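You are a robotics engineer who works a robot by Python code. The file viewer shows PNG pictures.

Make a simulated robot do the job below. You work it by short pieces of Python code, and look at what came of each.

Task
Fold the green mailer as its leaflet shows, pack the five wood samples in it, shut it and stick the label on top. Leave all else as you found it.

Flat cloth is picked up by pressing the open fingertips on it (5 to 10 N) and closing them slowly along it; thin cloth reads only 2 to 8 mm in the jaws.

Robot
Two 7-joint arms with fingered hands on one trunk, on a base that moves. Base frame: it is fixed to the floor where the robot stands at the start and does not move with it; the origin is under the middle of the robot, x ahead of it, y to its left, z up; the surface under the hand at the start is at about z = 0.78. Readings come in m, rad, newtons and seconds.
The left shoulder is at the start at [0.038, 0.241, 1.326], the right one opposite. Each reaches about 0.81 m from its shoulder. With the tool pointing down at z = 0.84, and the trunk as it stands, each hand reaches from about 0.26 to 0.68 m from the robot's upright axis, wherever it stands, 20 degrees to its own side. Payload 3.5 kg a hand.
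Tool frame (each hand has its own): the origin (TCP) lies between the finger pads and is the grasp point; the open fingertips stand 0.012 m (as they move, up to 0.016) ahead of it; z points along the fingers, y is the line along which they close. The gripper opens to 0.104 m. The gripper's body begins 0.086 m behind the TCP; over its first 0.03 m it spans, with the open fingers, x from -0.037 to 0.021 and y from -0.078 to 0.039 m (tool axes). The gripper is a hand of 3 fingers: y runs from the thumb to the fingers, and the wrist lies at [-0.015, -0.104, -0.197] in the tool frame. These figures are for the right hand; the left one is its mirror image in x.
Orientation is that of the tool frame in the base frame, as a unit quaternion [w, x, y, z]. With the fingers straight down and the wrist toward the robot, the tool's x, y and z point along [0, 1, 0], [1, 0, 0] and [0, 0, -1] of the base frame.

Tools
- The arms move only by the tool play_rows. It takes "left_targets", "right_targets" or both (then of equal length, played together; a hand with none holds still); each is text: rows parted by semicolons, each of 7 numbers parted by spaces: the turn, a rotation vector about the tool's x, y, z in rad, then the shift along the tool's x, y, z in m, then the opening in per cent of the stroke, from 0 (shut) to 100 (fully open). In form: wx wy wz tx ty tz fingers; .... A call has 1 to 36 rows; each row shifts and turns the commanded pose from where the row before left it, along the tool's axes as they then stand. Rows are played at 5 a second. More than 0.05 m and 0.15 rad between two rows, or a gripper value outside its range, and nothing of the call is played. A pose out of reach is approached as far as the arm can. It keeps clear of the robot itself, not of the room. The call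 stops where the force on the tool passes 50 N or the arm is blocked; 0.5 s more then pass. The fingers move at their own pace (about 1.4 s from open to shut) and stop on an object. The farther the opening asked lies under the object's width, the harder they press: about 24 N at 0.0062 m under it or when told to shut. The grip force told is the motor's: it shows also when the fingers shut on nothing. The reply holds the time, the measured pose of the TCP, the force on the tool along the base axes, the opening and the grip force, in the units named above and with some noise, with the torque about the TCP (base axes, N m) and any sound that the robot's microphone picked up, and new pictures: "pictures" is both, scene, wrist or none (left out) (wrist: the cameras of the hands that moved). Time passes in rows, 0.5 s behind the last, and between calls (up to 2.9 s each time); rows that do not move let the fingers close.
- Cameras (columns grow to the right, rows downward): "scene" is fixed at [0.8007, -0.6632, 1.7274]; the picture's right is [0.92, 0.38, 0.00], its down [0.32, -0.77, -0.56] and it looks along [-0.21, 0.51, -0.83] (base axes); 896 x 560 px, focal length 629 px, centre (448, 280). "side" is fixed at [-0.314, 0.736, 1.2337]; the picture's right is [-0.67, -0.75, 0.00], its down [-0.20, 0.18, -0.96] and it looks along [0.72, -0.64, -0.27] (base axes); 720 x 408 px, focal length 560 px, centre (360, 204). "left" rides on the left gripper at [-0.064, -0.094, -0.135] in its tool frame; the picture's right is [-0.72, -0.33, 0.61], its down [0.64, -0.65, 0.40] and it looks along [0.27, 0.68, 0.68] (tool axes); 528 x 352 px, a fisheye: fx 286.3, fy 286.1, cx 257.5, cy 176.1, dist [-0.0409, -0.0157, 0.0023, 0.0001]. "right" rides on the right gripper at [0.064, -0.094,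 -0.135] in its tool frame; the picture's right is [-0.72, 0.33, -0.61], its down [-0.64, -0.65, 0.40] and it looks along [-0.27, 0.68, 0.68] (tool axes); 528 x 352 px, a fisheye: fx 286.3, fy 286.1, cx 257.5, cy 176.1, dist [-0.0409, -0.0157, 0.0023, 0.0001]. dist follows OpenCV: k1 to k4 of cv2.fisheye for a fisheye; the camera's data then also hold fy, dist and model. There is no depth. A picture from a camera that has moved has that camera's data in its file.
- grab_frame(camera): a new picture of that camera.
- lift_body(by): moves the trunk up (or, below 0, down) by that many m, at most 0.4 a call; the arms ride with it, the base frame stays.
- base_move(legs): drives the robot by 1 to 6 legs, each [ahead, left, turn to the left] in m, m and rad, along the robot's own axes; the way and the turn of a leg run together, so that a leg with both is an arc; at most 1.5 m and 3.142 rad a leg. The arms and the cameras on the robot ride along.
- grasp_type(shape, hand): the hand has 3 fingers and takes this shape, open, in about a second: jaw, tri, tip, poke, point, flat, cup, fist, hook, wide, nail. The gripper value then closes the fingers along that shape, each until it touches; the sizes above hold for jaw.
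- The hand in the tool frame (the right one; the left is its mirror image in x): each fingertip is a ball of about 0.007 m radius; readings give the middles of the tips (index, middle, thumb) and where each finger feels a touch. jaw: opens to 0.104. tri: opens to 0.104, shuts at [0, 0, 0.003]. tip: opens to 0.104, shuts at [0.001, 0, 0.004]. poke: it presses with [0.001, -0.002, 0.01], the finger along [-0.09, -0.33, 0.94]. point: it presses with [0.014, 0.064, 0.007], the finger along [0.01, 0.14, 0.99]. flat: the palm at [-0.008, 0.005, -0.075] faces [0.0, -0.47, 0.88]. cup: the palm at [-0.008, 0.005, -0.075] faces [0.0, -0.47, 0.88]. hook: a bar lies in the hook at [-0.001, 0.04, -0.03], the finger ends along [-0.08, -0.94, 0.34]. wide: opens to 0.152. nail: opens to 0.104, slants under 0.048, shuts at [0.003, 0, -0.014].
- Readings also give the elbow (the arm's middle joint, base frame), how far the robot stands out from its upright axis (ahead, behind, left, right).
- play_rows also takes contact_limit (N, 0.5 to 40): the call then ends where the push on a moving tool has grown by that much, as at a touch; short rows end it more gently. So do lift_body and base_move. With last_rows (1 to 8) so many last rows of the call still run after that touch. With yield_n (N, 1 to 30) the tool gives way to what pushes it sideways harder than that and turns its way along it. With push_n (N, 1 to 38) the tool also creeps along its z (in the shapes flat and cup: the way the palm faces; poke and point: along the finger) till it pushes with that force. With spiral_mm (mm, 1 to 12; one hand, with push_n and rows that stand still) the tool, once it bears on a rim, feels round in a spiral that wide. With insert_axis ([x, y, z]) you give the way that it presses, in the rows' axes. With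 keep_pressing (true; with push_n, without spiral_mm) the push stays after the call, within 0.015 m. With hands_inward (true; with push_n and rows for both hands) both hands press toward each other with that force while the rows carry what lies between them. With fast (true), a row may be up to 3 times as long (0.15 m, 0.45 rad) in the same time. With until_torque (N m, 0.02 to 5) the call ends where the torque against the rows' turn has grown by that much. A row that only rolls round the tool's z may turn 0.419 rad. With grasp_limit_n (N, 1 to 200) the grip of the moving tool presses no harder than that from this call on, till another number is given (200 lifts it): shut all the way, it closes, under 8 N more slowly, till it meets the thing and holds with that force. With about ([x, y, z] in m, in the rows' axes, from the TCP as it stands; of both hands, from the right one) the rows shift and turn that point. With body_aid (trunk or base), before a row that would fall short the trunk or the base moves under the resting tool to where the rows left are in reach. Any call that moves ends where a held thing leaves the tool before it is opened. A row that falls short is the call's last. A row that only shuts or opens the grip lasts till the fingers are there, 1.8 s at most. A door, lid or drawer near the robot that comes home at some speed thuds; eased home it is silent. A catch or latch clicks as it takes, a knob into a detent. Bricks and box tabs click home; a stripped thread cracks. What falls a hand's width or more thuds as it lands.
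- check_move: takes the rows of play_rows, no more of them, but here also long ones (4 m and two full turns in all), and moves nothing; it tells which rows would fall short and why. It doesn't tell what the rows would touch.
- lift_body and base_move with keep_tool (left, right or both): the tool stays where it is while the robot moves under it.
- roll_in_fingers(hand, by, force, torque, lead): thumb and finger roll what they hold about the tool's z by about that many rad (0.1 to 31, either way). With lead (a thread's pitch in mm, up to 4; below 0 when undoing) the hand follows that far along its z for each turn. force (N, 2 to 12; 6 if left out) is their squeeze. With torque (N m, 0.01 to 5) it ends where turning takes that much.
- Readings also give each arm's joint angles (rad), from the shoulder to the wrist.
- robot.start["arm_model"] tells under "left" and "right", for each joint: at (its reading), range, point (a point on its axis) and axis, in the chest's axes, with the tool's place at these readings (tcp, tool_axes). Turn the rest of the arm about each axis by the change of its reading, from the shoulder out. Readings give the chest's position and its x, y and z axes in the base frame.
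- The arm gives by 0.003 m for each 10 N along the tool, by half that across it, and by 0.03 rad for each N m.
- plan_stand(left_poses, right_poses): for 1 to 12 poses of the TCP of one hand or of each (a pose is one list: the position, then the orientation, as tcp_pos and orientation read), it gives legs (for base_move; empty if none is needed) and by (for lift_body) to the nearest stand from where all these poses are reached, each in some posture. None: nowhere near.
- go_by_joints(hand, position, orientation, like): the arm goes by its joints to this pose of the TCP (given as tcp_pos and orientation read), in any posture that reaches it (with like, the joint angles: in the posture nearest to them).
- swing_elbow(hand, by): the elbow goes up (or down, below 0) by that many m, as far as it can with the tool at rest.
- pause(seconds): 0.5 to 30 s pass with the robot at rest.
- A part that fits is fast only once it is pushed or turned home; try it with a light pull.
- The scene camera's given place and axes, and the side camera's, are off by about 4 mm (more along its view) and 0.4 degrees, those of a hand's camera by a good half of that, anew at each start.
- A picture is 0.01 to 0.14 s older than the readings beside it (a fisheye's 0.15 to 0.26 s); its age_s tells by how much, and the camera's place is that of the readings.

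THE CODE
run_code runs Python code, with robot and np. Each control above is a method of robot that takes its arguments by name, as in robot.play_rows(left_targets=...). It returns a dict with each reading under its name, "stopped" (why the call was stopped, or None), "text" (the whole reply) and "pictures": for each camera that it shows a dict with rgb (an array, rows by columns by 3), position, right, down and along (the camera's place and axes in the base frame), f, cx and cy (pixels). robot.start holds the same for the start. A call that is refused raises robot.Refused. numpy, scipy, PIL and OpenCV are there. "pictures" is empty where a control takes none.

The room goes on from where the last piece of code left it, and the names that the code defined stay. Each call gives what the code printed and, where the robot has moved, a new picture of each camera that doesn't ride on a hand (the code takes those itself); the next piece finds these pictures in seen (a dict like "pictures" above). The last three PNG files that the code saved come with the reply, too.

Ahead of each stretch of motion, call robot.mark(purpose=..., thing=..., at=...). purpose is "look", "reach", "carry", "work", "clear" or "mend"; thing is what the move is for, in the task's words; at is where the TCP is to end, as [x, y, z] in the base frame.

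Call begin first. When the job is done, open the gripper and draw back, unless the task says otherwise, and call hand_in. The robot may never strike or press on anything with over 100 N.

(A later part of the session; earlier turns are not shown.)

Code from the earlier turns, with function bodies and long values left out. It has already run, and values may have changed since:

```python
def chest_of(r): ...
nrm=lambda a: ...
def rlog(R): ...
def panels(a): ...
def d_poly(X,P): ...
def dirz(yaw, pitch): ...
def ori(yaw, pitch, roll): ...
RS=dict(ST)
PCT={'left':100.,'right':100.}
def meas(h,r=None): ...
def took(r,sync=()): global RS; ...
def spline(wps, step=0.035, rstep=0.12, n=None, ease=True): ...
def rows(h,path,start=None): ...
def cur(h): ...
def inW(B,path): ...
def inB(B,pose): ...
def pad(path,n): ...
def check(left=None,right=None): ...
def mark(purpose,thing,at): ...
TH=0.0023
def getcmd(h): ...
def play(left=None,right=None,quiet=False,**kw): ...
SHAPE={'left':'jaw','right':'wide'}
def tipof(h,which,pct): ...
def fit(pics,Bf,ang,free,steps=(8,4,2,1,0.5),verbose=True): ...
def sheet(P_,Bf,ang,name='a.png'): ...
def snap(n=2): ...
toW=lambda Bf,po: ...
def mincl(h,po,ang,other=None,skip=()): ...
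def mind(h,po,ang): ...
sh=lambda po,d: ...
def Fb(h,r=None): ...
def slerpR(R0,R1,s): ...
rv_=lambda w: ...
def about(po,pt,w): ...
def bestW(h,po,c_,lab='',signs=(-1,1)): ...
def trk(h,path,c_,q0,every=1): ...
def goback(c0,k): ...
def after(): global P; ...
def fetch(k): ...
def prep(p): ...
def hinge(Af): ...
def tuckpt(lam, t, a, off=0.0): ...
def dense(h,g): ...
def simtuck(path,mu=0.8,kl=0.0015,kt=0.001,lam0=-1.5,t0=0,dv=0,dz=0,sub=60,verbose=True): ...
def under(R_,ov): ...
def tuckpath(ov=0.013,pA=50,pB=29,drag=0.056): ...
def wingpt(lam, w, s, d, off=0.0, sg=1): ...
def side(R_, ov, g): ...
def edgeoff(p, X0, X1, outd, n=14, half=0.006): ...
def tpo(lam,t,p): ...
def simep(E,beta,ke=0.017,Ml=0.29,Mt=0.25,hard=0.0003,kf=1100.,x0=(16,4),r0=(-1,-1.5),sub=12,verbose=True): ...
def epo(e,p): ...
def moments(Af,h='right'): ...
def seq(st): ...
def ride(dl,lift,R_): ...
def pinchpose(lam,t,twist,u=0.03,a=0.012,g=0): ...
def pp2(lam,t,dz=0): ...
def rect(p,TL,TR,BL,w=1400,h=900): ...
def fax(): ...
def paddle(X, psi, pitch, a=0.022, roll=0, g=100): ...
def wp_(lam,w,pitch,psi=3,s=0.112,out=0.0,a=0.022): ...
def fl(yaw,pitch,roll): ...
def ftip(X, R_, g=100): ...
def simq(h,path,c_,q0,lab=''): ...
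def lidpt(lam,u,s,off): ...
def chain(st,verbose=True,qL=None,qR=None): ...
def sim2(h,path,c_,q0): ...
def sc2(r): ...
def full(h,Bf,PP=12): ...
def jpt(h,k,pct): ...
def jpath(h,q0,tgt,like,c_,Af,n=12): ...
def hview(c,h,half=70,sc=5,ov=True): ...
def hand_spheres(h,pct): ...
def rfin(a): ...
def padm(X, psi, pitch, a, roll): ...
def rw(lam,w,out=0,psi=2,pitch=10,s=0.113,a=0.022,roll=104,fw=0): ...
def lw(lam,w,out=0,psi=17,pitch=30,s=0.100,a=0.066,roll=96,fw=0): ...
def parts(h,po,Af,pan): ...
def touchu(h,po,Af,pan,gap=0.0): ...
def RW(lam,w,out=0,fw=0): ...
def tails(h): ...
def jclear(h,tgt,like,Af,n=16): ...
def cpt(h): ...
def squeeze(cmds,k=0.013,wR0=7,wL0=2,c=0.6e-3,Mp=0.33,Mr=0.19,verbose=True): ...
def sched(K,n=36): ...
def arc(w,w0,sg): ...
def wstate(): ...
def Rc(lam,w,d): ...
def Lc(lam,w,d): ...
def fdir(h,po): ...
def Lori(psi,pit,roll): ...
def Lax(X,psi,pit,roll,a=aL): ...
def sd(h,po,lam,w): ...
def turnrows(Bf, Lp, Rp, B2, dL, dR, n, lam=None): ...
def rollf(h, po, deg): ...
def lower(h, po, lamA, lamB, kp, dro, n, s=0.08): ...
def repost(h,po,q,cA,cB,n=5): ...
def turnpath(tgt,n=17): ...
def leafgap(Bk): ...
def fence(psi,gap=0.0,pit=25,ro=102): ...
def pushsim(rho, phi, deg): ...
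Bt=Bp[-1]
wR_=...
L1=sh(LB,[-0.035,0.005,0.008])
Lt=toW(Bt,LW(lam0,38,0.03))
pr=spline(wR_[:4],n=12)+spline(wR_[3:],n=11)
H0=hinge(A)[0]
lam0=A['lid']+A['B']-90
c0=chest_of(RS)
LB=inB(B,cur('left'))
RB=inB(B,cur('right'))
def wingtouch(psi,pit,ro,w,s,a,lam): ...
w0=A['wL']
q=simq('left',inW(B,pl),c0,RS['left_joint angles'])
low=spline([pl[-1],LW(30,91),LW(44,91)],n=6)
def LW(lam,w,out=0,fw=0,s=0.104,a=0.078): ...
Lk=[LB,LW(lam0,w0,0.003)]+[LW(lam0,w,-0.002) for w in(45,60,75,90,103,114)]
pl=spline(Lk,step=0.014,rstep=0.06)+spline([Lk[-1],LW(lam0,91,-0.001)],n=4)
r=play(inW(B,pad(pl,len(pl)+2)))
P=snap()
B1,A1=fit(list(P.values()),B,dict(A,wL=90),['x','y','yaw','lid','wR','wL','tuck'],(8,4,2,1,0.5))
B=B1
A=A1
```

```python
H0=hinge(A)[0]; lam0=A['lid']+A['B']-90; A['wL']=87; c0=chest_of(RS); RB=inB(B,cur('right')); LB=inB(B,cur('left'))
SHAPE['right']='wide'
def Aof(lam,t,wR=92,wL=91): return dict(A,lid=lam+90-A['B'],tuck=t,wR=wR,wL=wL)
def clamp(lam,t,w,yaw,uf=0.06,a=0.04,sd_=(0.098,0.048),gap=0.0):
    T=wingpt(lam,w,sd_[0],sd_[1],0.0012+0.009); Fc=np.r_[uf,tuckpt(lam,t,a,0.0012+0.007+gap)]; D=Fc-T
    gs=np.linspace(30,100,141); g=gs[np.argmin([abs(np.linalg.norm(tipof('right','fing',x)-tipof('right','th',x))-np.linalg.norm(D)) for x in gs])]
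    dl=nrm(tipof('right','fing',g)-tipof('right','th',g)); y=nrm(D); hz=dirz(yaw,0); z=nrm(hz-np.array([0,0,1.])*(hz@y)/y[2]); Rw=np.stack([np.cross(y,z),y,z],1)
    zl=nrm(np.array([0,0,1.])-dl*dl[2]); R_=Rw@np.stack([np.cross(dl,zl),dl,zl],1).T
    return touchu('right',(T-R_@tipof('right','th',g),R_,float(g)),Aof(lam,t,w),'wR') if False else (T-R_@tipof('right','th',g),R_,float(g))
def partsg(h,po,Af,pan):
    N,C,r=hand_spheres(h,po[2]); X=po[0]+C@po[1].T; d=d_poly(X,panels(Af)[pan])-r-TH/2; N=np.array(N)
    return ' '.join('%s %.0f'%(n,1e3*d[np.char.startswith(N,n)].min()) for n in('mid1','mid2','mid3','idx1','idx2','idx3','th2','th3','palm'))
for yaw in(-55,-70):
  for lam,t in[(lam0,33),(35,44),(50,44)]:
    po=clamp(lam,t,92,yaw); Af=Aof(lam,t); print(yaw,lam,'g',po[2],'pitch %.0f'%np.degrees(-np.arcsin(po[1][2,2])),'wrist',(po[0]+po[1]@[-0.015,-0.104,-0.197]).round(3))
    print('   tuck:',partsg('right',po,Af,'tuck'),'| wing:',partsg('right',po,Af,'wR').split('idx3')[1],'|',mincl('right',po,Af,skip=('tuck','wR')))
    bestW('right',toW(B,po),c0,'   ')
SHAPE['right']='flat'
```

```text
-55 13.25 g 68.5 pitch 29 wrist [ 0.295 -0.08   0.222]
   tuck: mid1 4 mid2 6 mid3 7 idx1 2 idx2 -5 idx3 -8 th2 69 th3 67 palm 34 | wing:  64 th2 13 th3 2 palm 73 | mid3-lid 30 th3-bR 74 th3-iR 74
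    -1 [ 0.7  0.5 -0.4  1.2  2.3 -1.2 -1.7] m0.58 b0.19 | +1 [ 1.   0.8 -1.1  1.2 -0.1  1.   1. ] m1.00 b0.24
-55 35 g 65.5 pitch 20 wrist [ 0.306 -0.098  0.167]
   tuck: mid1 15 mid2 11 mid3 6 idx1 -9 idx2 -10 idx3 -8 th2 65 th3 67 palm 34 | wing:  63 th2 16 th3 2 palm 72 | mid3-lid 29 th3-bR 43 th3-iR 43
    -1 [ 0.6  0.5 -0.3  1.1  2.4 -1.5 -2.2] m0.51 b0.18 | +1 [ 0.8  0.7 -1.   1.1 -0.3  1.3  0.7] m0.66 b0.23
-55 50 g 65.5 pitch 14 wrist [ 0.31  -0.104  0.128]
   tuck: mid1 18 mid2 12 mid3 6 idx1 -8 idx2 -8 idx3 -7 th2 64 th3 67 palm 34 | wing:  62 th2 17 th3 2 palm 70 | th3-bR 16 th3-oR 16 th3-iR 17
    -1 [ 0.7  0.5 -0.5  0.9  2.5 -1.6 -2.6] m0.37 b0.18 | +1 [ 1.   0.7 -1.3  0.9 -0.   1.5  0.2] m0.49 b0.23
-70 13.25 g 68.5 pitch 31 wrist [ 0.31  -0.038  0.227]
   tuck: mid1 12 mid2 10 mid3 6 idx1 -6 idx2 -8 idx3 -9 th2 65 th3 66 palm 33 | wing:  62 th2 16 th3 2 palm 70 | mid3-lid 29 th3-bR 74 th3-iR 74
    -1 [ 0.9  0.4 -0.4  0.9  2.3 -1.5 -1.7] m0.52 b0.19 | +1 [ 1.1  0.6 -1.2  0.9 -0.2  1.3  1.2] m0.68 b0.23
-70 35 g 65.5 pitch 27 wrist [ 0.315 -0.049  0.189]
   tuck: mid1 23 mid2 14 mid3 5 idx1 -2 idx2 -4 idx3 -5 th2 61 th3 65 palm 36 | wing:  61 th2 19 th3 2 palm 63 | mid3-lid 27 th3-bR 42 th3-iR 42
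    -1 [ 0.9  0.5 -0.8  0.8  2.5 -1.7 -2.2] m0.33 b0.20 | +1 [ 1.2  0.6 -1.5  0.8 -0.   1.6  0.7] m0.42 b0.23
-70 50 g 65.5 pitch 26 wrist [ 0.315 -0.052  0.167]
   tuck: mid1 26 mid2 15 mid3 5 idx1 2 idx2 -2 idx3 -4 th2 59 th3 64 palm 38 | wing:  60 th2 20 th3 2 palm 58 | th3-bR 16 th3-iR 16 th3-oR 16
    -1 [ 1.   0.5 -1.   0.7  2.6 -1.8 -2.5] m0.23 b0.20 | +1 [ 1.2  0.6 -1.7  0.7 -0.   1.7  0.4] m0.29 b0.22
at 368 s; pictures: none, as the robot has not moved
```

```python
SHAPE['right']='wide'
def clamp(lam,t,w,yaw,pit,ro,sd_=(0.098,0.05),gap=0.0,out=0.0):
    R_=ori(yaw,pit,ro); T=wingpt(lam,w,sd_[0],sd_[1],0.0012+0.008); Af=Aof(lam,t,w); Pp=panels(Af)['tuck']; nn=np.cross(Pp[1]-Pp[0],Pp[2]-Pp[1])
    for g in np.arange(100,20,-0.5):
        po=(T-R_@tipof('right','th',g),R_,float(g)); N,C,r=hand_spheres('right',g); X=po[0]+C@R_.T; d=d_poly(X,Pp)-r-TH/2
        if d.min()<=gap: break
    k=np.char.startswith(np.array(N),'th3'); dw=(d_poly(X[k],panels(Af)['wR'])-r[k]-TH/2).min(); c=X[d.argmin()]
    ht=hinge(Af)[1]; dirt=np.array([-np.sin(np.radians(lam+t)),np.cos(np.radians(lam+t))])
    return sh(po,[out-dw,0,0]),'%s u %.3f a %.3f'%(N[d.argmin()],c[0],(c[1:]-ht)@dirt)
for lam,t,os_ in[(lam0,33,[(-55,38,15),(-55,38,5),(-55,32,20)]),(35,44,[(-55,34,0),(-55,34,-8),(-55,30,5)]),(50,44,[(-55,30,-10),(-55,30,-18),(-55,26,-8)])]:
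    for o in os_:
        po,s_=clamp(lam,t,92,*o); print(lam,o,'g',po[2],s_,'|',partsg('right',po,Aof(lam,t),'tuck').split('th2')[0],'|',mincl('right',po,Aof(lam,t),skip=('tuck','wR')))
SHAPE['right']='flat'
```

```text
13.25 (-55, 38, 15) g 48.5 idx3 u 0.087 a -0.002 | mid1 22 mid2 14 mid3 12 idx1 -0 idx2 1 idx3 -0  | idx3-lid -0 th3-bR 73 th3-iR 73
13.25 (-55, 38, 5) g 67.0 idx1 u 0.110 a 0.058 | mid1 24 mid2 28 mid3 23 idx1 -0 idx2 4 idx3 10  | idx3-lid 17 th3-bR 73 th3-iR 73
13.25 (-55, 32, 20) g 46.0 idx3 u 0.099 a -0.001 | mid1 27 mid2 13 mid3 11 idx1 5 idx2 1 idx3 -1  | idx3-lid -1 th3-bR 73 th3-iR 73
35 (-55, 34, 0) g 47.5 idx3 u 0.081 a -0.005 | mid1 24 mid2 17 mid3 17 idx1 8 idx2 0 idx3 -0  | idx3-lid -0 th3-bR 41 th3-iR 41
35 (-55, 34, -8) g 56.0 idx3 u 0.064 a -0.005 | mid1 29 mid2 17 mid3 14 idx1 10 idx2 4 idx3 -0  | idx3-lid -0 th3-bR 41 th3-iR 41
35 (-55, 30, 5) g 43.0 idx3 u 0.092 a -0.007 | mid1 22 mid2 16 mid3 16 idx1 7 idx2 -0 idx3 -0  | idx3-lid -0 th3-bR 41 th3-iR 41
50 (-55, 30, -10) g 45.5 idx2 u 0.084 a -0.004 | mid1 23 mid2 19 mid3 19 idx1 8 idx2 -0 idx3 0  | idx3-lid -1 th3-bR 14 th3-iR 14
50 (-55, 30, -18) g 56.0 idx3 u 0.063 a -0.005 | mid1 29 mid2 17 mid3 15 idx1 12 idx2 4 idx3 -0  | idx3-lid -0 th3-bR 14 th3-iR 14
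50 (-55, 26, -8) g 43.5 idx2 u 0.092 a -0.003 | mid1 22 mid2 18 mid3 18 idx1 7 idx2 -0 idx3 -0  | idx3-lid -1 th3-bR 14 th3-iR 14
at 368 s; pictures: none, as the robot has not moved
```

```python
SHAPE['right']='wide'
def clamp2(lam,t,w,yaw,pit,g,sd_=(0.10,0.05),out=0.0,dro=0):
    T=wingpt(lam,w,sd_[0],sd_[1],0.0012+0.008); Af=Aof(lam,t,w); Pn=panels(Af); N,C,r=hand_spheres('right',g)
    for ro in np.arange(40,-60,-0.25):
        R_=ori(yaw,pit,ro); p=T-R_@tipof('right','th',g); X=p+C@R_.T; d=np.minimum(d_poly(X,Pn['tuck']),d_poly(X,Pn['lid']))-r-TH/2
        if d.min()<=0: break
    k=np.char.startswith(np.array(N),'th3'); dw=(d_poly(X[k],Pn['wR'])-r[k]-TH/2).min(); c=X[d.argmin()]
    ht=hinge(Af)[1]; dirt=np.array([-np.sin(np.radians(lam+t)),np.cos(np.radians(lam+t))]); R_=ori(yaw,pit,ro+dro)
    return (T-R_@tipof('right','th',g)+[out-dw,0,0],R_,g),'roll %.1f %s u %.3f a %.3f'%(ro,N[d.argmin()],c[0],(c[1:]-ht)@dirt)
for yaw,g,pits in[(-58,56,(42,38,34,32)),(-65,58,(42,38,35,33)),(-58,62,(44,38,34,30))]:
    for (lam,t),pit in zip([(lam0,33),(25,35),(36,37),(50,37)],pits):
        po,s_=clamp2(lam,t,92,yaw,pit,g); print(yaw,g,lam,pit,s_,'|',partsg('right',po,Aof(lam,t),'tuck').split('th2')[0],'|',mincl('right',po,Aof(lam,t),skip=('tuck','wR','lid')))
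SHAPE['right']='flat'
```

```text
-58 56 13.25 42 roll 8.8 idx1 u 0.109 a 0.052 | mid1 22 mid2 19 mid3 13 idx1 -0 idx2 3 idx3 2  | th3-bR 75 th3-iR 75 th3-oR 75
-58 56 25 38 roll -0.5 idx3 u 0.065 a 0.001 | mid1 25 mid2 17 mid3 12 idx1 5 idx2 3 idx3 -0  | th3-bR 58 th3-iR 58 th3-oR 59
-58 56 36 34 roll -7.2 idx3 u 0.064 a -0.002 | mid1 29 mid2 18 mid3 13 idx1 9 idx2 5 idx3 -0  | th3-bR 41 th3-iR 41 th3-oR 41
-58 56 50 32 roll -16.5 idx3 u 0.062 a -0.004 | mid1 30 mid2 18 mid3 15 idx1 12 idx2 4 idx3 -0  | th3-bR 15 th3-iR 15 th3-oR 16
-65 58 13.25 42 roll 8.5 idx3 u 0.062 a 0.008 | mid1 21 mid2 17 mid3 10 idx1 -0 idx2 1 idx3 -0  | th3-bR 75 th3-iR 75 th3-oR 75
-65 58 25 38 roll 1.0 idx3 u 0.062 a 0.005 | mid1 27 mid2 18 mid3 10 idx1 6 idx2 3 idx3 -0  | th3-bR 58 th3-iR 58 th3-oR 59
-65 58 36 35 roll -6.5 idx3 u 0.061 a 0.003 | mid1 30 mid2 18 mid3 11 idx1 10 idx2 5 idx3 -0  | th3-bR 40 th3-iR 40 th3-oR 41
-65 58 50 33 roll -14.8 idx3 u 0.059 a -0.002 | mid1 32 mid2 19 mid3 14 idx1 13 idx2 6 idx3 -0  | th3-bR 15 th3-iR 15 th3-oR 16
-58 62 13.25 44 roll 4.8 idx1 u 0.107 a 0.059 | mid1 21 mid2 21 mid3 15 idx1 -0 idx2 2 idx3 4  | th3-bR 75 th3-iR 75 th3-oR 75
-58 62 25 38 roll -7.8 idx3 u 0.054 a 0.011 | mid1 23 mid2 18 mid3 9 idx1 1 idx2 1 idx3 -0  | th3-bR 58 th3-iR 58 th3-oR 59
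-58 62 36 34 roll -15.2 idx3 u 0.054 a 0.011 | mid1 28 mid2 18 mid3 9 idx1 5 idx2 2 idx3 -0  | th3-bR 41 th3-iR 41 th3-oR 41
-58 62 50 30 roll -24.8 idx3 u 0.053 a 0.009 | mid1 31 mid2 18 mid3 8 idx1 8 idx2 4 idx3 -0  | th3-bR 15 th3-iR 15 th3-oR 16
at 368 s; pictures: none, as the robot has not moved
```

```python
SHAPE['right']='jaw'; GJ=88
CK=[]
for (lam,t),pit in zip([(lam0,33),(24,35),(35,37),(46,37),(56,37)],(46,40,36,33,31)):
    po,s_=clamp2(lam,t,92,-60,pit,GJ); CK.append(po); print(lam,s_,'|',partsg('right',po,Aof(lam,t),'tuck').split('th2')[0],'|',mincl('right',po,Aof(lam,t),skip=('tuck','wR','lid')))
pre=(CK[0][0]+[0.048,0.0,0.012],CK[0][1],100); print('pre jaw',mincl('right',pre,A))
SHAPE['right']='flat'
w1=(RB[0]+[0.035,0.0,0.02],slerpR(RB[1],pre[1],0.12),100); w2=((RB[0]+pre[0])/2+[0.045,0,0.01],slerpR(RB[1],pre[1],0.55),100)
pr=spline([RB,w1,w2,pre]); print(len(pr),RB[0],pre[0])
for po in pr: print(mincl('right',po,A,LB))
q=trk('right',inW(B,pr),c0,RS['right_joint angles'],3)
q=trk('right',inW(B,spline([pre]+CK)),c0,q,4)
check(None,inW(B,pr+spline([pre]+CK)))
```

```text
13.25 roll 5.0 idx1 u 0.104 a 0.057 | mid1 21 mid2 18 mid3 12 idx1 -0 idx2 1 idx3 0  | th3-bR 75 th3-iR 75 th3-oR 75
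24 roll -3.0 idx3 u 0.056 a 0.006 | mid1 25 mid2 18 mid3 10 idx1 3 idx2 2 idx3 -0  | th3-bR 60 th3-iR 60 th3-oR 60
35 roll -10.2 idx3 u 0.056 a 0.004 | mid1 29 mid2 18 mid3 10 idx1 8 idx2 4 idx3 -0  | th3-bR 42 th3-iR 42 th3-oR 43
46 roll -17.2 idx3 u 0.055 a 0.002 | mid1 31 mid2 18 mid3 11 idx1 10 idx2 5 idx3 -0  | th3-bR 23 th3-iR 23 th3-oR 23
56 roll -23.5 idx3 u 0.055 a -0.000 | mid1 32 mid2 19 mid3 13 idx1 13 idx2 6 idx3 -0  | th3-bR 4 th3-iR 4 th3-oR 5
pre jaw idx2-tuck 12 idx3-lid 17 idx3-wR 26
22 [ 0.0481 -0.0806  0.0911] [0.1381 0.029  0.2131]
mid1-oR 9 mid1-eFR 11 mid1-F 11
mid1-oR 20 mid1-bR 20 mid1-F 23
mid2-bR 32 mid2-oR 32 mid2-eFR 36
idx3-wR 37 mid3-bR 40 mid3-oR 40
idx3-wR 34 mid3-bR 50 mid3-oR 50
idx3-wR 34 mid3-bR 62 mid3-oR 62
idx3-wR 36 mid3-bR 75 mid3-oR 75
th3-wR 37 idx3-lid 77 mid3-bR 89
th3-wR 39 idx3-lid 71 th3-tuck 82
th3-wR 43 idx3-lid 64 th3-tuck 72
th3-wR 47 idx3-lid 56 idx3-tuck 62
idx3-wR 45 idx3-lid 47 th3-tuck 51
idx3-lid 39 th3-tuck 41 idx3-wR 42
th3-tuck 32 idx3-lid 36 idx3-wR 41
th3-tuck 24 idx3-lid 37 idx3-wR 43
th3-tuck 18 idx3-lid 41 idx3-wR 47
th3-tuck 15 idx3-lid 45 idx3-wR 51
th3-tuck 13 idx3-lid 48 idx3-wR 55
th3-tuck 12 idx2-lid 52 idx2-wR 59
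th3-tuck 12 idx2-lid 55 idx2-wR 62
th3-tuck 12 idx2-lid 58 idx2-wR 65
th3-tuck 12 idx2-lid 61 idx2-wR 68
   0 [-0.16  0.29 -0.23  2.05  0.29 -0.49  1.72] e 0.0000 m 0.47 body 0.07 [-0.02 -0.37  0.93]
   3 [-0.11  0.53 -0.27  2.02  0.4  -0.32  1.65] e 0.0000 m 0.49 body 0.12 [-0.   -0.44  0.95]
   6 [ 0.04  0.79 -0.42  1.92  0.47 -0.08  1.58] e 0.0001 m 0.59 body 0.18 [ 0.04 -0.5   0.99]
   9 [ 0.41  0.99 -0.79  1.74  0.42  0.21  1.57] e 0.0002 m 0.78 body 0.24 [ 0.1  -0.54  1.05]
   12 [ 0.76  1.01 -1.08  1.56  0.18  0.43  1.62] e 0.0000 m 0.95 body 0.27 [ 0.14 -0.55  1.08]
   15 [ 0.98  0.97 -1.2   1.42 -0.04  0.6   1.62] e 0.0000 m 1.09 body 0.27 [ 0.18 -0.54  1.1 ]
   18 [ 1.12  0.91 -1.26  1.3  -0.19  0.74  1.58] e 0.0000 m 1.21 body 0.27 [ 0.2  -0.53  1.11]
   21 [ 1.21  0.86 -1.29  1.21 -0.31  0.86  1.52] e 0.0000 m 1.15 body 0.26 [ 0.22 -0.52  1.12]
   0 [ 1.2   0.84 -1.3   1.28 -0.32  0.77  1.53] e 0.0000 m 1.23 body 0.26 [ 0.23 -0.51  1.12]
   4 [ 0.97  0.8  -1.14  1.24 -0.24  1.    1.11] e 0.0001 m 1.01 body 0.25 [ 0.21 -0.5   1.07]
   7 [ 0.9   0.72 -1.11  1.06 -0.27  1.26  0.82] e 0.0001 m 0.75 body 0.23 [ 0.21 -0.48  1.05]
every row is in reach
right fingertips at the last pose, as now bent (base frame): [[0.45, -0.19, 0.998], [0.471, -0.183, 1.011], [0.426, -0.228, 0.969]]
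at 368 s; pictures: scene, side
```

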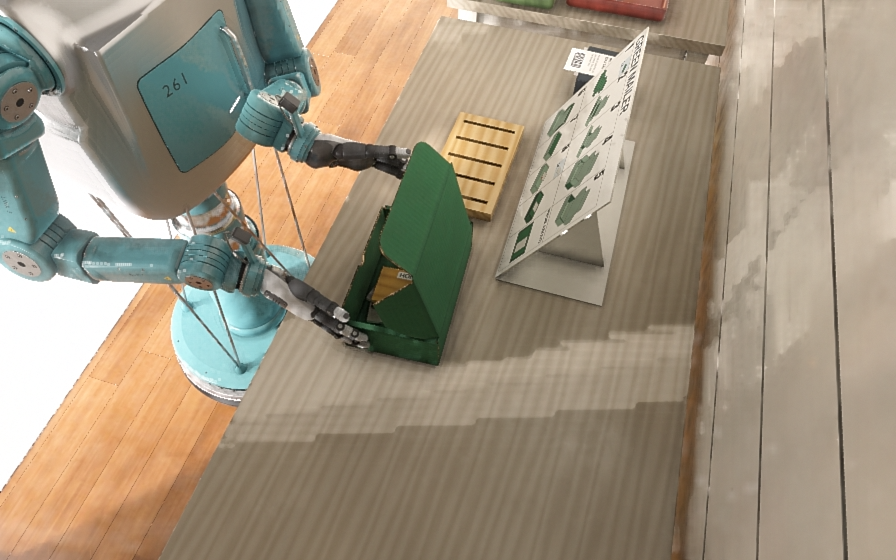

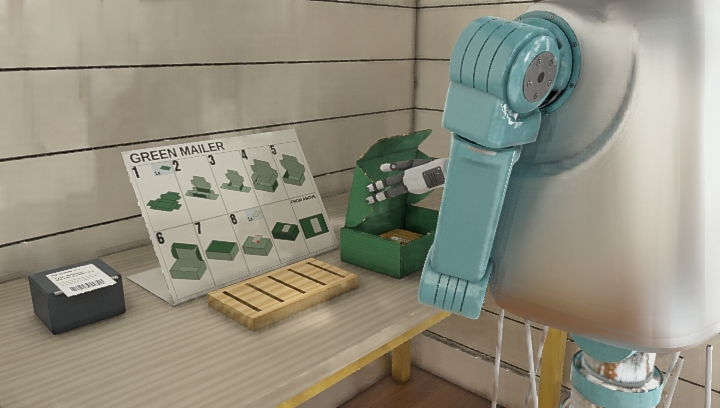

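```python
pre=(CK[0][0]+[0.07,-0.003,0.012],CK[0][1],100)
X=pre[0]+np.array([[0.045,0.03,-0.02],[0.045,0.0,0.0],[0.035,-0.03,0.005],[0.02,-0.05,0.005],[0,0.03,0.01]])@pre[1].T
cl=min(d_poly(X,Pp).min() for Pp in panels(A).values())-0.009; print('sweep clearance',cl)
assert cl>0.015
w2=((RB[0]+pre[0])/2+[0.04,0,0.01],slerpR(RB[1],pre[1],0.55),100); pr=spline([RB,w1,w2,pre],rstep=0.14); print(len(pr),min(mind('right',po,A) for po in pr[1:]))
simq('right',inW(B,pr),c0,RS['right_joint angles'])
mark('reach','right wing and lid of the mailer',B.W(CK[0][0]))
r=play(None,inW(B,pr))
if not r['stopped']:
    r=took(robot.grasp_type(shape='jaw',hand='right')); SHAPE['right']='jaw'; PCT['right']=100; print(r['right_fingertips'],r['stopped'])
P=snap(); B1,A1=fit(list(P.values()),B,A,['x','y','yaw','lid','wR','wL','tuck'],(4,2,1,0.5))
B=B1; A=A1; print('F box L',Fb('left')); wstate()
sheet(P,B1,A1)
```

```text
sweep clearance 0.010535720424406618
Traceback (most recent call last):
  File "code321", line 4, in <module>
    assert cl>0.015
           ^^^^^^^^
AssertionError
at 368 s; pictures: none, as the robot has not moved
```

```python
pre=(CK[0][0]+[0.082,-0.003,0.012],CK[0][1],100)
X=pre[0]+np.array([[0.045,0.03,-0.02],[0.045,0.0,0.0],[0.035,-0.03,0.005],[0.02,-0.05,0.005],[0,0.03,0.01]])@pre[1].T
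cl=min(d_poly(X,Pp).min() for Pp in panels(A).values())-0.009; print('sweep clearance',cl)
assert cl>0.015
w2=((RB[0]+pre[0])/2+[0.035,0,0.01],slerpR(RB[1],pre[1],0.55),100); pr=spline([RB,w1,w2,pre],rstep=0.14); print(len(pr),min(mind('right',po,A) for po in pr[1:]))
simq('right',inW(B,pr),c0,RS['right_joint angles'])
mark('reach','right wing and lid of the mailer',B.W(CK[0][0]))
r=play(None,inW(B,pr))
if not r['stopped']:
    r=took(robot.grasp_type(shape='jaw',hand='right')); SHAPE['right']='jaw'; PCT['right']=100; print(r['right_fingertips'],r['stopped'])
P=snap(); B1,A1=fit(list(P.values()),B,A,['x','y','yaw','lid','wR','wL','tuck'],(4,2,1,0.5))
B=B1; A=A1; print('F box L',Fb('left')); wstate()
sheet(P,B1,A1)
```

```text
sweep clearance 0.0218719288286544
19 0.023761377695281465
    n 19 err 0.000 marg 0.47 body 0.07 wall 0.31 dq 0.17 |q6| 0.03 [ 1.21  0.86 -1.26  1.1  -0.31  0.97  1.51] elb z 1.12
t 372.6 stopped: None
  left p [ 0.4593 -0.1042  0.9788] dcmd mm [-1.2 -0.4 -0.9] drot [ 0.005 -0.002  0.   ] F [0.0, 0.2, 0.7] T [-0.01, 0.01, 0.05] w 0.0961 0.0
     q [0.326, -0.012, -0.998, 2.004, -0.826, -1.452, 2.667] elbow [0.1381, 0.1543, 0.9227] wall 1.01
  right p [ 0.5659 -0.3012  0.9929] dcmd mm [-0.2 -0.9  0.1] drot [-0.006  0.001 -0.005] F [0.0, 0.0, -0.4] T [-0.01, 0.01, -0.06] w 0.0002 0.1
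     q [1.21, 0.866, -1.255, 1.107, -0.319, 0.97, 1.515] elbow [0.2203, -0.5184, 1.1241] wall 0.34
  * left_touch : [[-0.0116, 0.0876, -0.0258], None, None]
     rel [array([-0.8, -8.1, -0.3]), None, None]
[[0.0061, 0.0607, 0.0022], [-0.0111, 0.0616, 0.0036], [0.0079, -0.0533, 0.0039]] None
fit [ 0.5157 -0.1371] 8.6 shift mm 3.0 2.0 {'B': 90.0, 'wR': 66.0, 'F': 85, 'eFR': 92, 'eBR': 91, 'oR': 90, 'iR': 180, 'lid': 13.2, 'tuck': 32.5, 'wL': 92.0, 'eBL': 90, 'eFL': 90, 'oL': 90, 'iL': 180} cost 2733
F box L [-1.6  0.7  0.6]
left [-0.1214 -0.0118  0.1812] s 0.1226 fwd 0.0645 out 0.0084
at 374 s; pictures: scene, side, a.png
```

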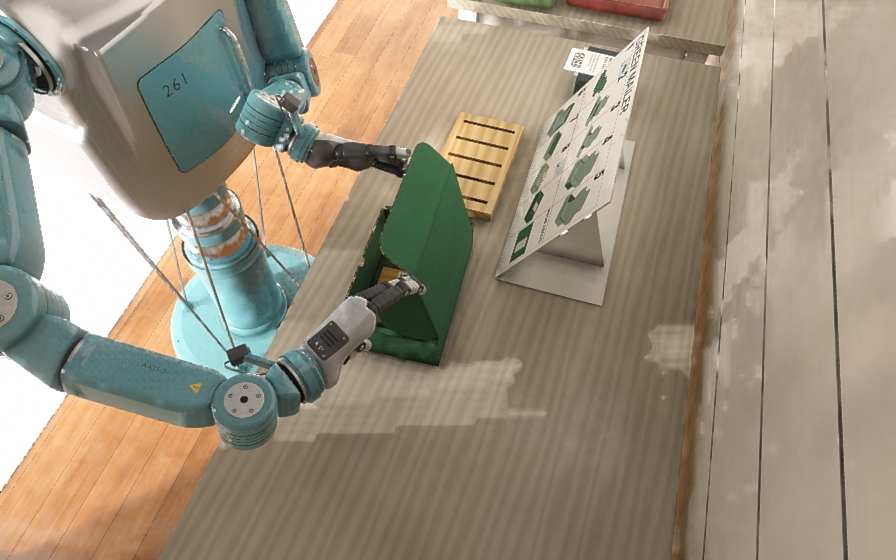

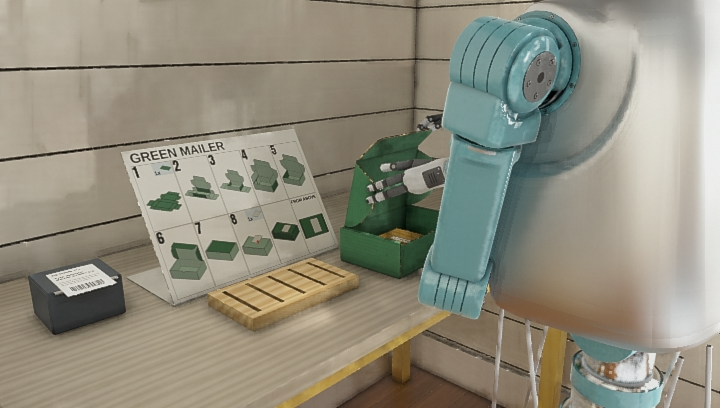

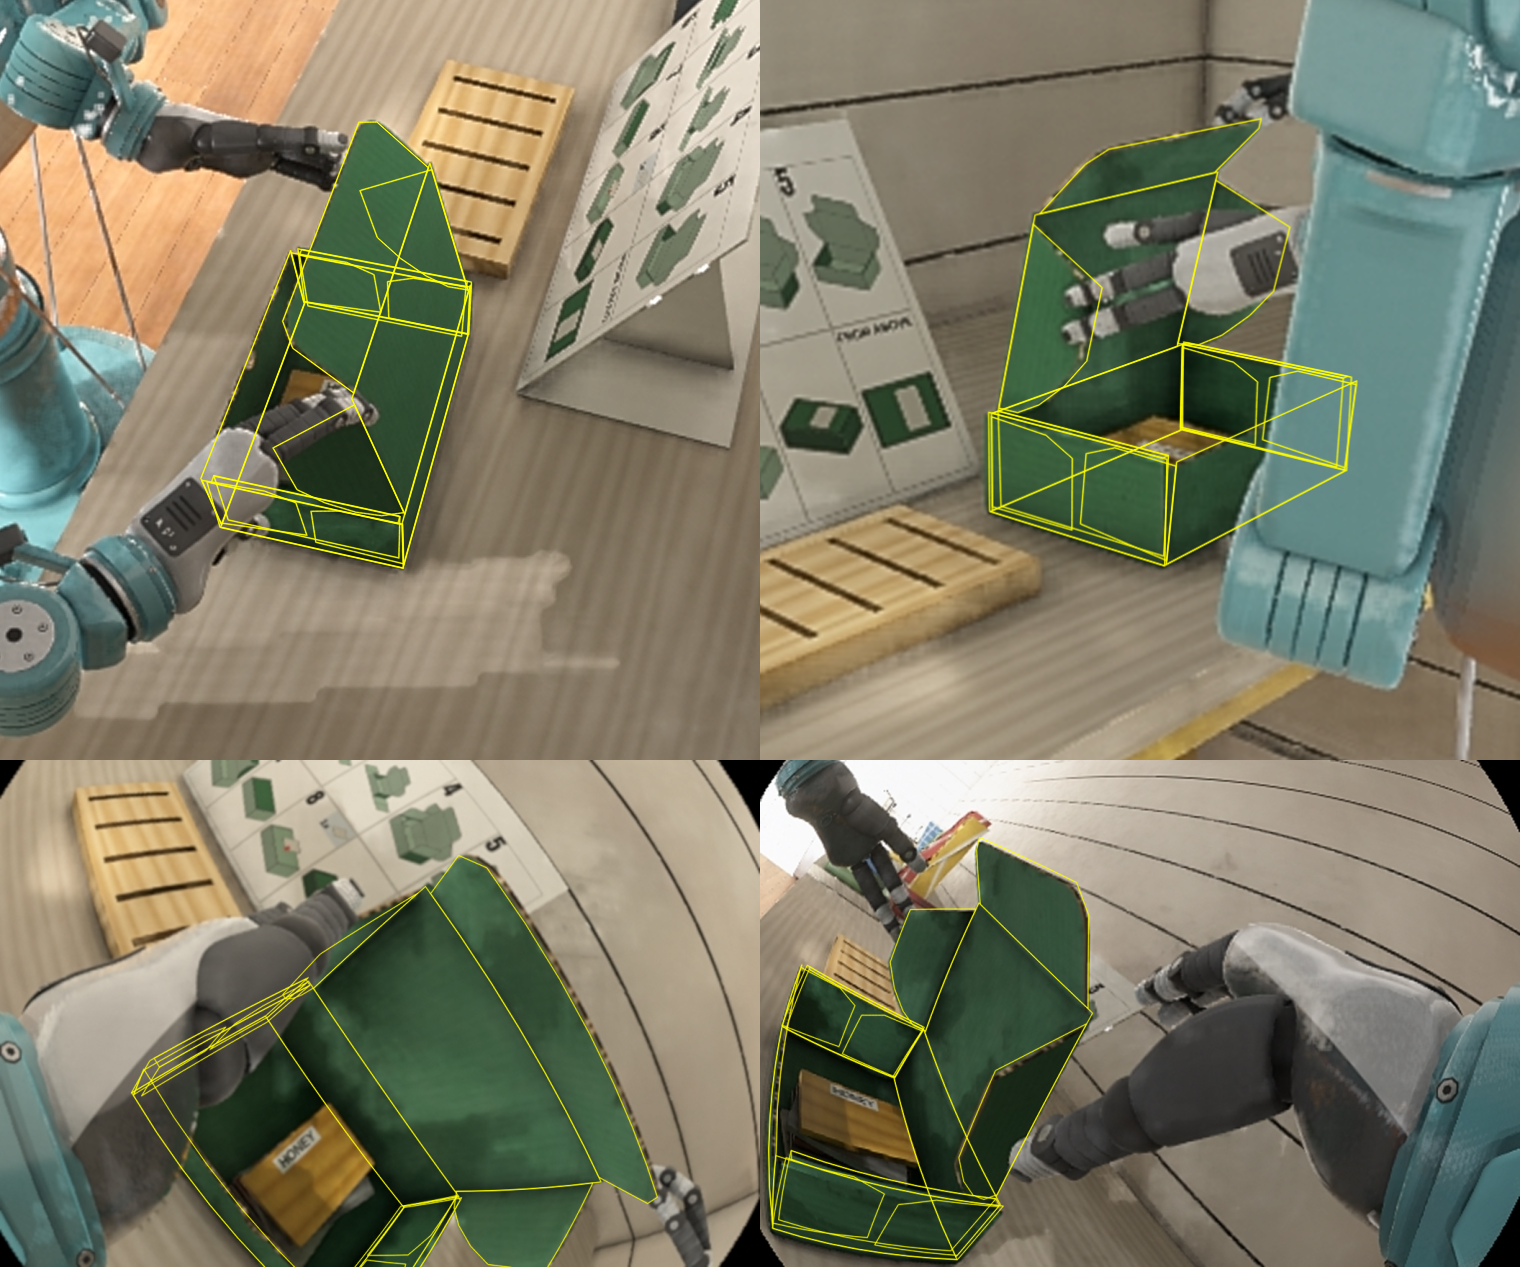

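```python
A['wL']=83; H0=hinge(A)[0]; lam0=A['lid']+A['B']-90; getcmd('right'); RB=inB(B,cur('right')); LB=inB(B,cur('left'))
CK=[clamp2(lam,t,94,-60,pit,GJ)[0] for (lam,t),pit in zip([(lam0,33),(24,35),(35,37),(46,37)],(46,40,36,33))]
c_a=(CK[0][0]+[0.032,0,0.009],CK[0][1],96); c_b=sh(CK[0],[0,0,0.002])
pr=spline([RB,c_a,c_b],n=10)
for po in pr: print(partsg('right',po,A,'tuck').split('th2')[0],'|',partsg('right',po,A,'wR').split('idx3')[1])
Le=sh(LB,[0.0125,0.005,0.0]); print(parts('left',Le,dict(A,wL=93),'wL'),sd('left',Le,lam0,93))
pl=[LB]*4+spline([LB,Le],n=6)
mark('work','wings of the mailer lid',B.W(c_b[0]))
r=play(inW(B,pad(pl,12)),inW(B,pad(pr,12)))
P=snap(); B1,A1=fit(list(P.values()),B,dict(A,wR=94,wL=93),['x','y','yaw','lid','wR','wL','tuck'],(4,2,1,0.5))
B=B1; A=A1; lam0=A['lid']+A['B']-90; print('F box L',Fb('left'),'R',Fb('right')); wstate()
sheet(P,B1,A1)
```

```text
mid1 56 mid2 40 mid3 31 idx1 40 idx2 25 idx3 18  |  24 th2 58 th3 50 palm 105
mid1 52 mid2 36 mid3 27 idx1 34 idx2 19 idx3 14  |  22 th2 51 th3 43 palm 100
mid1 46 mid2 32 mid3 23 idx1 26 idx2 14 idx3 11  |  21 th2 42 th3 35 palm 95
mid1 41 mid2 28 mid3 21 idx1 18 idx2 10 idx3 10  |  23 th2 32 th3 25 palm 89
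mid1 36 mid2 27 mid3 20 idx1 11 idx2 8 idx3 9  |  27 th2 21 th3 15 palm 83
mid1 33 mid2 27 mid3 20 idx1 7 idx2 7 idx3 9  |  33 th2 11 th3 5 palm 77
mid1 30 mid2 25 mid3 18 idx1 5 idx2 6 idx3 7  |  38 th2 0 th3 -4 palm 71
mid1 26 mid2 23 mid3 16 idx1 4 idx2 5 idx3 6  |  43 th2 -8 th3 -9 palm 65
mid1 24 mid2 21 mid3 14 idx1 2 idx2 3 idx3 4  |  47 th2 -8 th3 -6 palm 61
mid1 21 mid2 19 mid3 13 idx1 1 idx2 2 idx3 2  |  51 th2 -5 th3 -1 palm 57
mid1 21 mid2 2 mid3 -3 idx -4 th 34 palm 65 mid s 0.094 d 0.058 idx s 0.118 d 0.053
t 376.7 stopped: None
  left p [ 0.4681 -0.1143  0.9805] dcmd mm [0.8 1.1 0.8] drot [-0.001 -0.004  0.005] F [0.0, 2.1, -0.4] T [0.04, 0.05, 0.05] w 0.0961 0.1
     q [0.384, -0.024, -1.026, 1.953, -0.806, -1.477, 2.712] elbow [0.1545, 0.149, 0.9246] wall 1.01
  right p [ 0.5571 -0.2194  0.9849] dcmd mm [-0.5  0.9  2.2] drot [-0.004 -0.001 -0.003] F [0.7, -2.0, 0.9] T [0.04, 0.0, -0.01] w 0.0872 2.1
     q [1.178, 0.829, -1.285, 1.346, -0.354, 0.689, 1.559] elbow [0.2263, -0.5112, 1.1121] wall 0.34
  * left_mean force : [-0.68, 0.9, -0.19]
  * left_touch : [None, [0.0114, 0.0959, -0.0204], None]
     rel [None, array([  0.8, -11.2,   0. ]), None]
  * right_mean force : [0.17, -2.55, 1.07]
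  * right_touch : [[0.0082, 0.0451, 0.0058], None, [0.0018, -0.0427, 0.0086]]
     rel [array([ 3.4, -5.5,  1.5]), None, array([1.6, 5.2, 5.2])]
fit [ 0.5194 -0.1517] 9.4 shift mm 15.0 1.5 {'B': 90.0, 'wR': 116, 'F': 85, 'eFR': 92, 'eBR': 91, 'oR': 90, 'iR': 180, 'lid': 12.2, 'tuck': 34.0, 'wL': 88, 'eBL': 90, 'eFL': 90, 'oL': 90, 'iL': 180} cost 2231
F box L [-1.  -0.5 -0.2] R [ 2.5 -0.2  1.1]
right [0.0391 0.0416 0.2326] s 0.1603 fwd 0.0034 out -0.0739
right [0.0912 0.0086 0.1697] s 0.1058 fwd 0.0490 out -0.0218
left [-0.1252 -0.0047  0.1587] s 0.0979 fwd 0.0643 out 0.0122
at 377 s; pictures: scene, side, a.png
```

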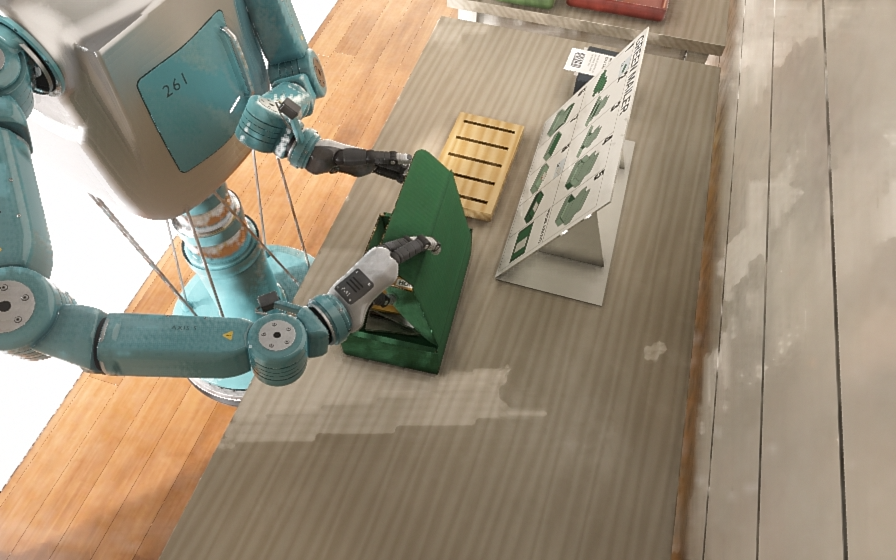

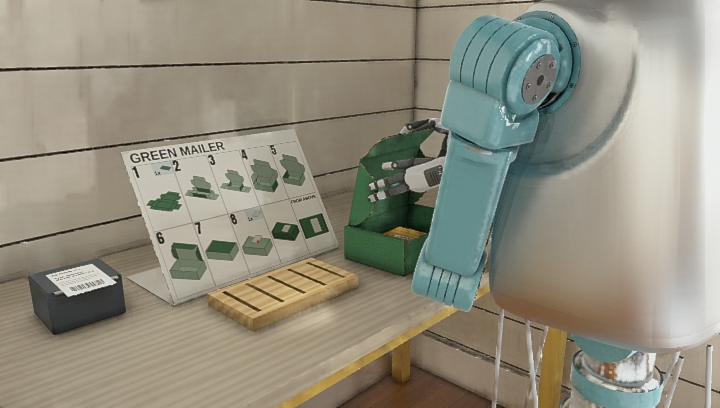

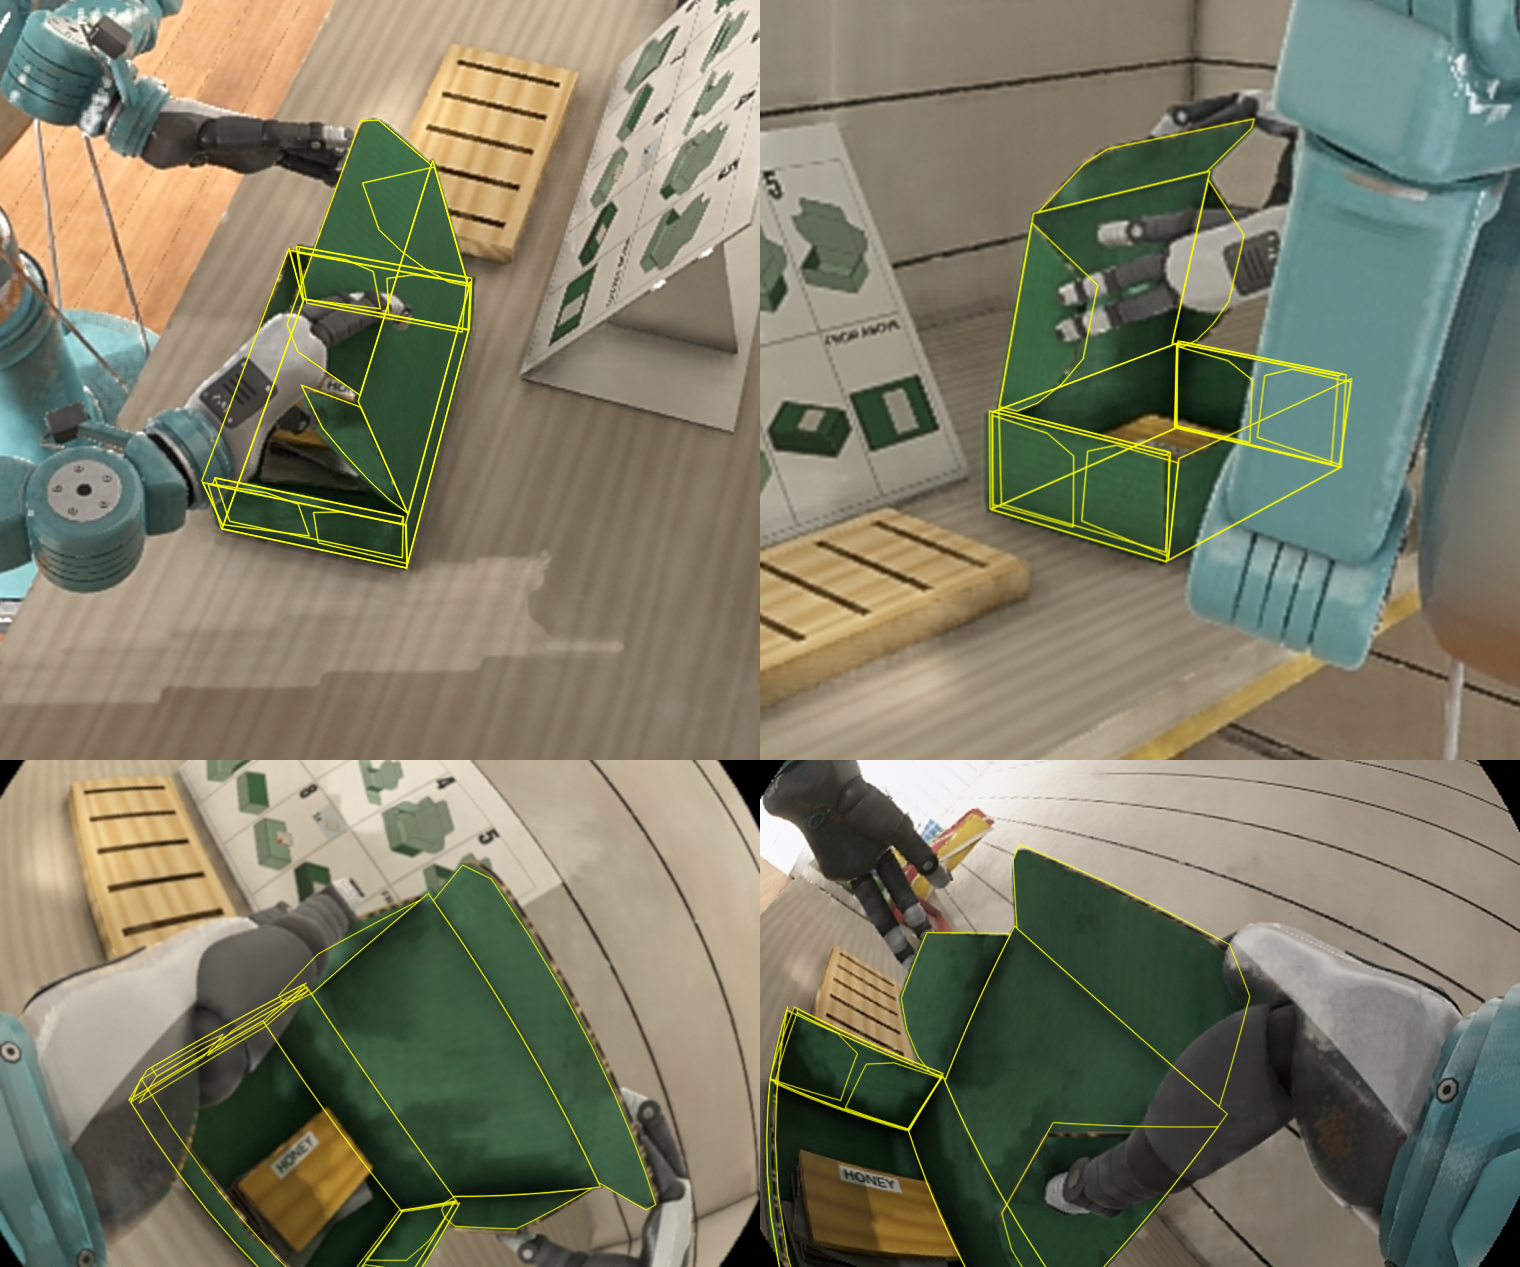

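```python
A['wL']=80; H0=hinge(A)[0]; RB=inB(B,cur('right')); LB=inB(B,cur('left')); c0=chest_of(RS)
Rm=inB(B,(*meas('right'),GJ)); print(partsg('right',Rm,A,'tuck'),'|',partsg('right',Rm,A,'wR').split('idx3')[1])
lams=[lam0,22,32,42,48]; CK=[]
for lam,t,pit in zip(lams,(34,35,36,36,36),(46,41,37,35,35)):
    po,s_=clamp2(lam,t,115,-60,pit,GJ,sd_=(0.106,0.053)); CK.append(po); print(lam,s_,'|',mincl('right',po,Aof(lam,t,115),skip=('tuck','wR','lid')))
print('offset',RB[0]-CK[0][0],np.degrees(rlog(RB[1]@CK[0][1].T)))
def ride(po,piv,lamA,lamB,kp=0.0):
    Hh=np.array([0,H0[0],H0[1]]); d=np.radians(lamB-lamA); p2=Hh+rv_(np.array([d,0,0]))@(piv-Hh); return sh(about(po,piv,[kp*d,0,0]),p2-piv)
cL=cpt('left')[0]; dL=wingpt(lam0,95,0,0.066,0,-1)-wingpt(lam0,80,0,0.066,0,-1); L1=sh(LB,dL+[0,0.002,0]); c1=cL+dL
for lam in lams:
    po=ride(L1,c1,lam0,lam,0.12); Af=Aof(lam,36,115,95); print(lam,parts('left',po,Af,'wL'),sd('left',po,lam,95),mincl('left',po,Af,skip=('wL',)))
```

```text
mid1 17 mid2 17 mid3 9 idx1 -2 idx2 -0 idx3 -0 th2 48 th3 61 palm 2 |  62 th2 18 th3 6 palm 56
12.25 roll 3.5 idx1 u 0.087 a 0.070 | th3-iR 84 th3-bR 84 th3-oR 85
22 roll -3.8 idx3 u 0.033 a 0.014 | th3-iR 71 th3-bR 71 th3-oR 73
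32 roll -10.8 idx3 u 0.033 a 0.014 | th3-iR 55 th3-bR 55 th3-oR 58
42 roll -16.5 idx3 u 0.032 a 0.011 | th3-iR 38 th3-bR 38 th3-oR 41
48 roll -18.8 idx3 u 0.031 a 0.006 | th3-iR 28 th3-bR 28 th3-oR 31
offset [ 0.006  -0.     -0.0049] [-1.0486  0.6152 -2.0588]
12.25 mid1 22 mid2 3 mid3 -3 idx -4 th 33 palm 64 mid s 0.092 d 0.058 idx s 0.116 d 0.054 th3-tuck 41 idx3-lid 46 mid3-iL 68
22 mid1 18 mid2 2 mid3 -3 idx -4 th 30 palm 61 mid s 0.091 d 0.059 idx s 0.114 d 0.051 th3-tuck 33 idx3-lid 43 mid3-iL 53
32 mid1 14 mid2 1 mid3 -3 idx -5 th 25 palm 59 mid s 0.091 d 0.060 idx s 0.112 d 0.049 th3-tuck 25 mid3-iL 35 mid3-bL 35
42 mid1 10 mid2 -1 mid3 -3 idx -5 th 19 palm 56 mid s 0.090 d 0.061 idx s 0.109 d 0.047 mid3-iL 16 mid3-bL 16 th2-tuck 18
48 mid1 8 mid2 -2 mid3 -3 idx -6 th 15 palm 56 mid s 0.090 d 0.062 idx s 0.108 d 0.046 mid3-iL 4 mid3-bL 4 mid3-oL 7
at 377 s; pictures: none, as the robot has not moved
```

```python
cI,cT=cpt('right'); tI=Rm[1].T@(cI-Rm[0]); tT=Rm[1].T@(cT-Rm[0]); Hh=np.array([0,H0[0],H0[1]])
def Rlow(i):
    lam=lams[i]; R_=CK[i][1]@CK[0][1].T@RB[1]; c=Hh+rv_(np.array([np.radians(lam-lam0),0,0]))@(RB[0]+RB[1]@tI-Hh); p=c-R_@tI
    du=(RB[0]+RB[1]@tT)[0]-(p+R_@tT)[0]; return (p+[du+0.004*min(1,i),0,-0.001*min(1,i)],R_,GJ)
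RK=[Rlow(i) for i in range(5)]
for lam,po in zip(lams,RK):
    l=np.radians(lam); d=po[0]+po[1]@tT-Hh; print(lam,'thumb u %.3f s %.3f fwd %.3f'%(d[0],d@[0,-np.sin(l),np.cos(l)],d@[0,-np.cos(l),-np.sin(l)]),partsg('right',po,Aof(lam,36,112),'tuck'),'|',mincl('right',po,Aof(lam,36,112),skip=('tuck','wR','lid')))
LK=[sh(ride(L1,c1,lam0,lam,0.12),np.array([0,np.cos(np.radians(lam)),np.sin(np.radians(lam))])*0.004*min(1,i)) for i,lam in enumerate(lams)]
# first the left wing, then the lid
tt=np.linspace(0,1,10)[1:]; tt=tt-0.35*np.sin(2*np.pi*tt)/(2*np.pi); ls=lam0+(44-lam0)*tt
def at_(K,l):
    i=min(max(np.searchsorted(lams,l)-1,0),3); x=(l-lams[i])/(lams[i+1]-lams[i]); return (K[i][0]+(K[i+1][0]-K[i][0])*x,slerpR(K[i][1],K[i+1][1],x),K[i][2])
pl=spline([LB,L1],n=4)+[at_(LK,l) for l in ls]; pr=[RB]*4+[at_(RK,l) for l in ls]
simq('left',inW(B,pl),c0,RS['left_joint angles']); simq('right',inW(B,pr),c0,RS['right_joint angles']); check(inW(B,pl),inW(B,pr))
```

```text
12.25 thumb u 0.092 s 0.104 fwd 0.049 mid1 17 mid2 16 mid3 8 idx1 -1 idx2 -0 idx3 -1 th2 49 th3 62 palm 3 | th3-iR 78 th3-bR 78 th3-oR 79
22 thumb u 0.096 s 0.102 fwd 0.048 mid1 21 mid2 16 mid3 8 idx1 1 idx2 -0 idx3 -2 th2 49 th3 62 palm 7 | th3-iR 62 th3-bR 62 th3-oR 64
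32 thumb u 0.096 s 0.102 fwd 0.048 mid1 25 mid2 16 mid3 8 idx1 4 idx2 1 idx3 -2 th2 48 th3 60 palm 10 | th3-iR 47 th3-bR 47 th3-oR 49
42 thumb u 0.096 s 0.105 fwd 0.050 mid1 29 mid2 16 mid3 8 idx1 7 idx2 2 idx3 -2 th2 45 th3 58 palm 15 | th3-iR 31 th3-bR 31 th3-oR 33
48 thumb u 0.096 s 0.108 fwd 0.053 mid1 30 mid2 16 mid3 7 idx1 10 idx2 3 idx3 -2 th2 42 th3 56 palm 19 | th3-iR 21 th3-bR 21 th3-oR 23
    n 13 err 0.000 marg 0.06 body -0.04 wall 0.99 dq 0.03 |q6| 1.38 [ 0.32 -0.01 -1.14  1.77 -0.98 -1.38  2.94] elb z 0.92
    n 13 err 0.000 marg 0.91 body 0.24 wall 0.34 dq 0.08 |q6| 0.70 [ 0.92  0.78 -1.1   1.18 -0.27  1.1   1.01] elb z 1.06
every row is in reach
left fingertips at the last pose, as now bent (base frame): [[0.475, -0.044, 0.906], [0.477, -0.043, 0.88], [0.446, -0.057, 0.949]]
right fingertips at the last pose, as now bent (base frame): [[0.496, -0.195, 0.974], [0.511, -0.198, 0.979], [0.505, -0.257, 0.898]]
at 377 s; pictures: scene, side
```

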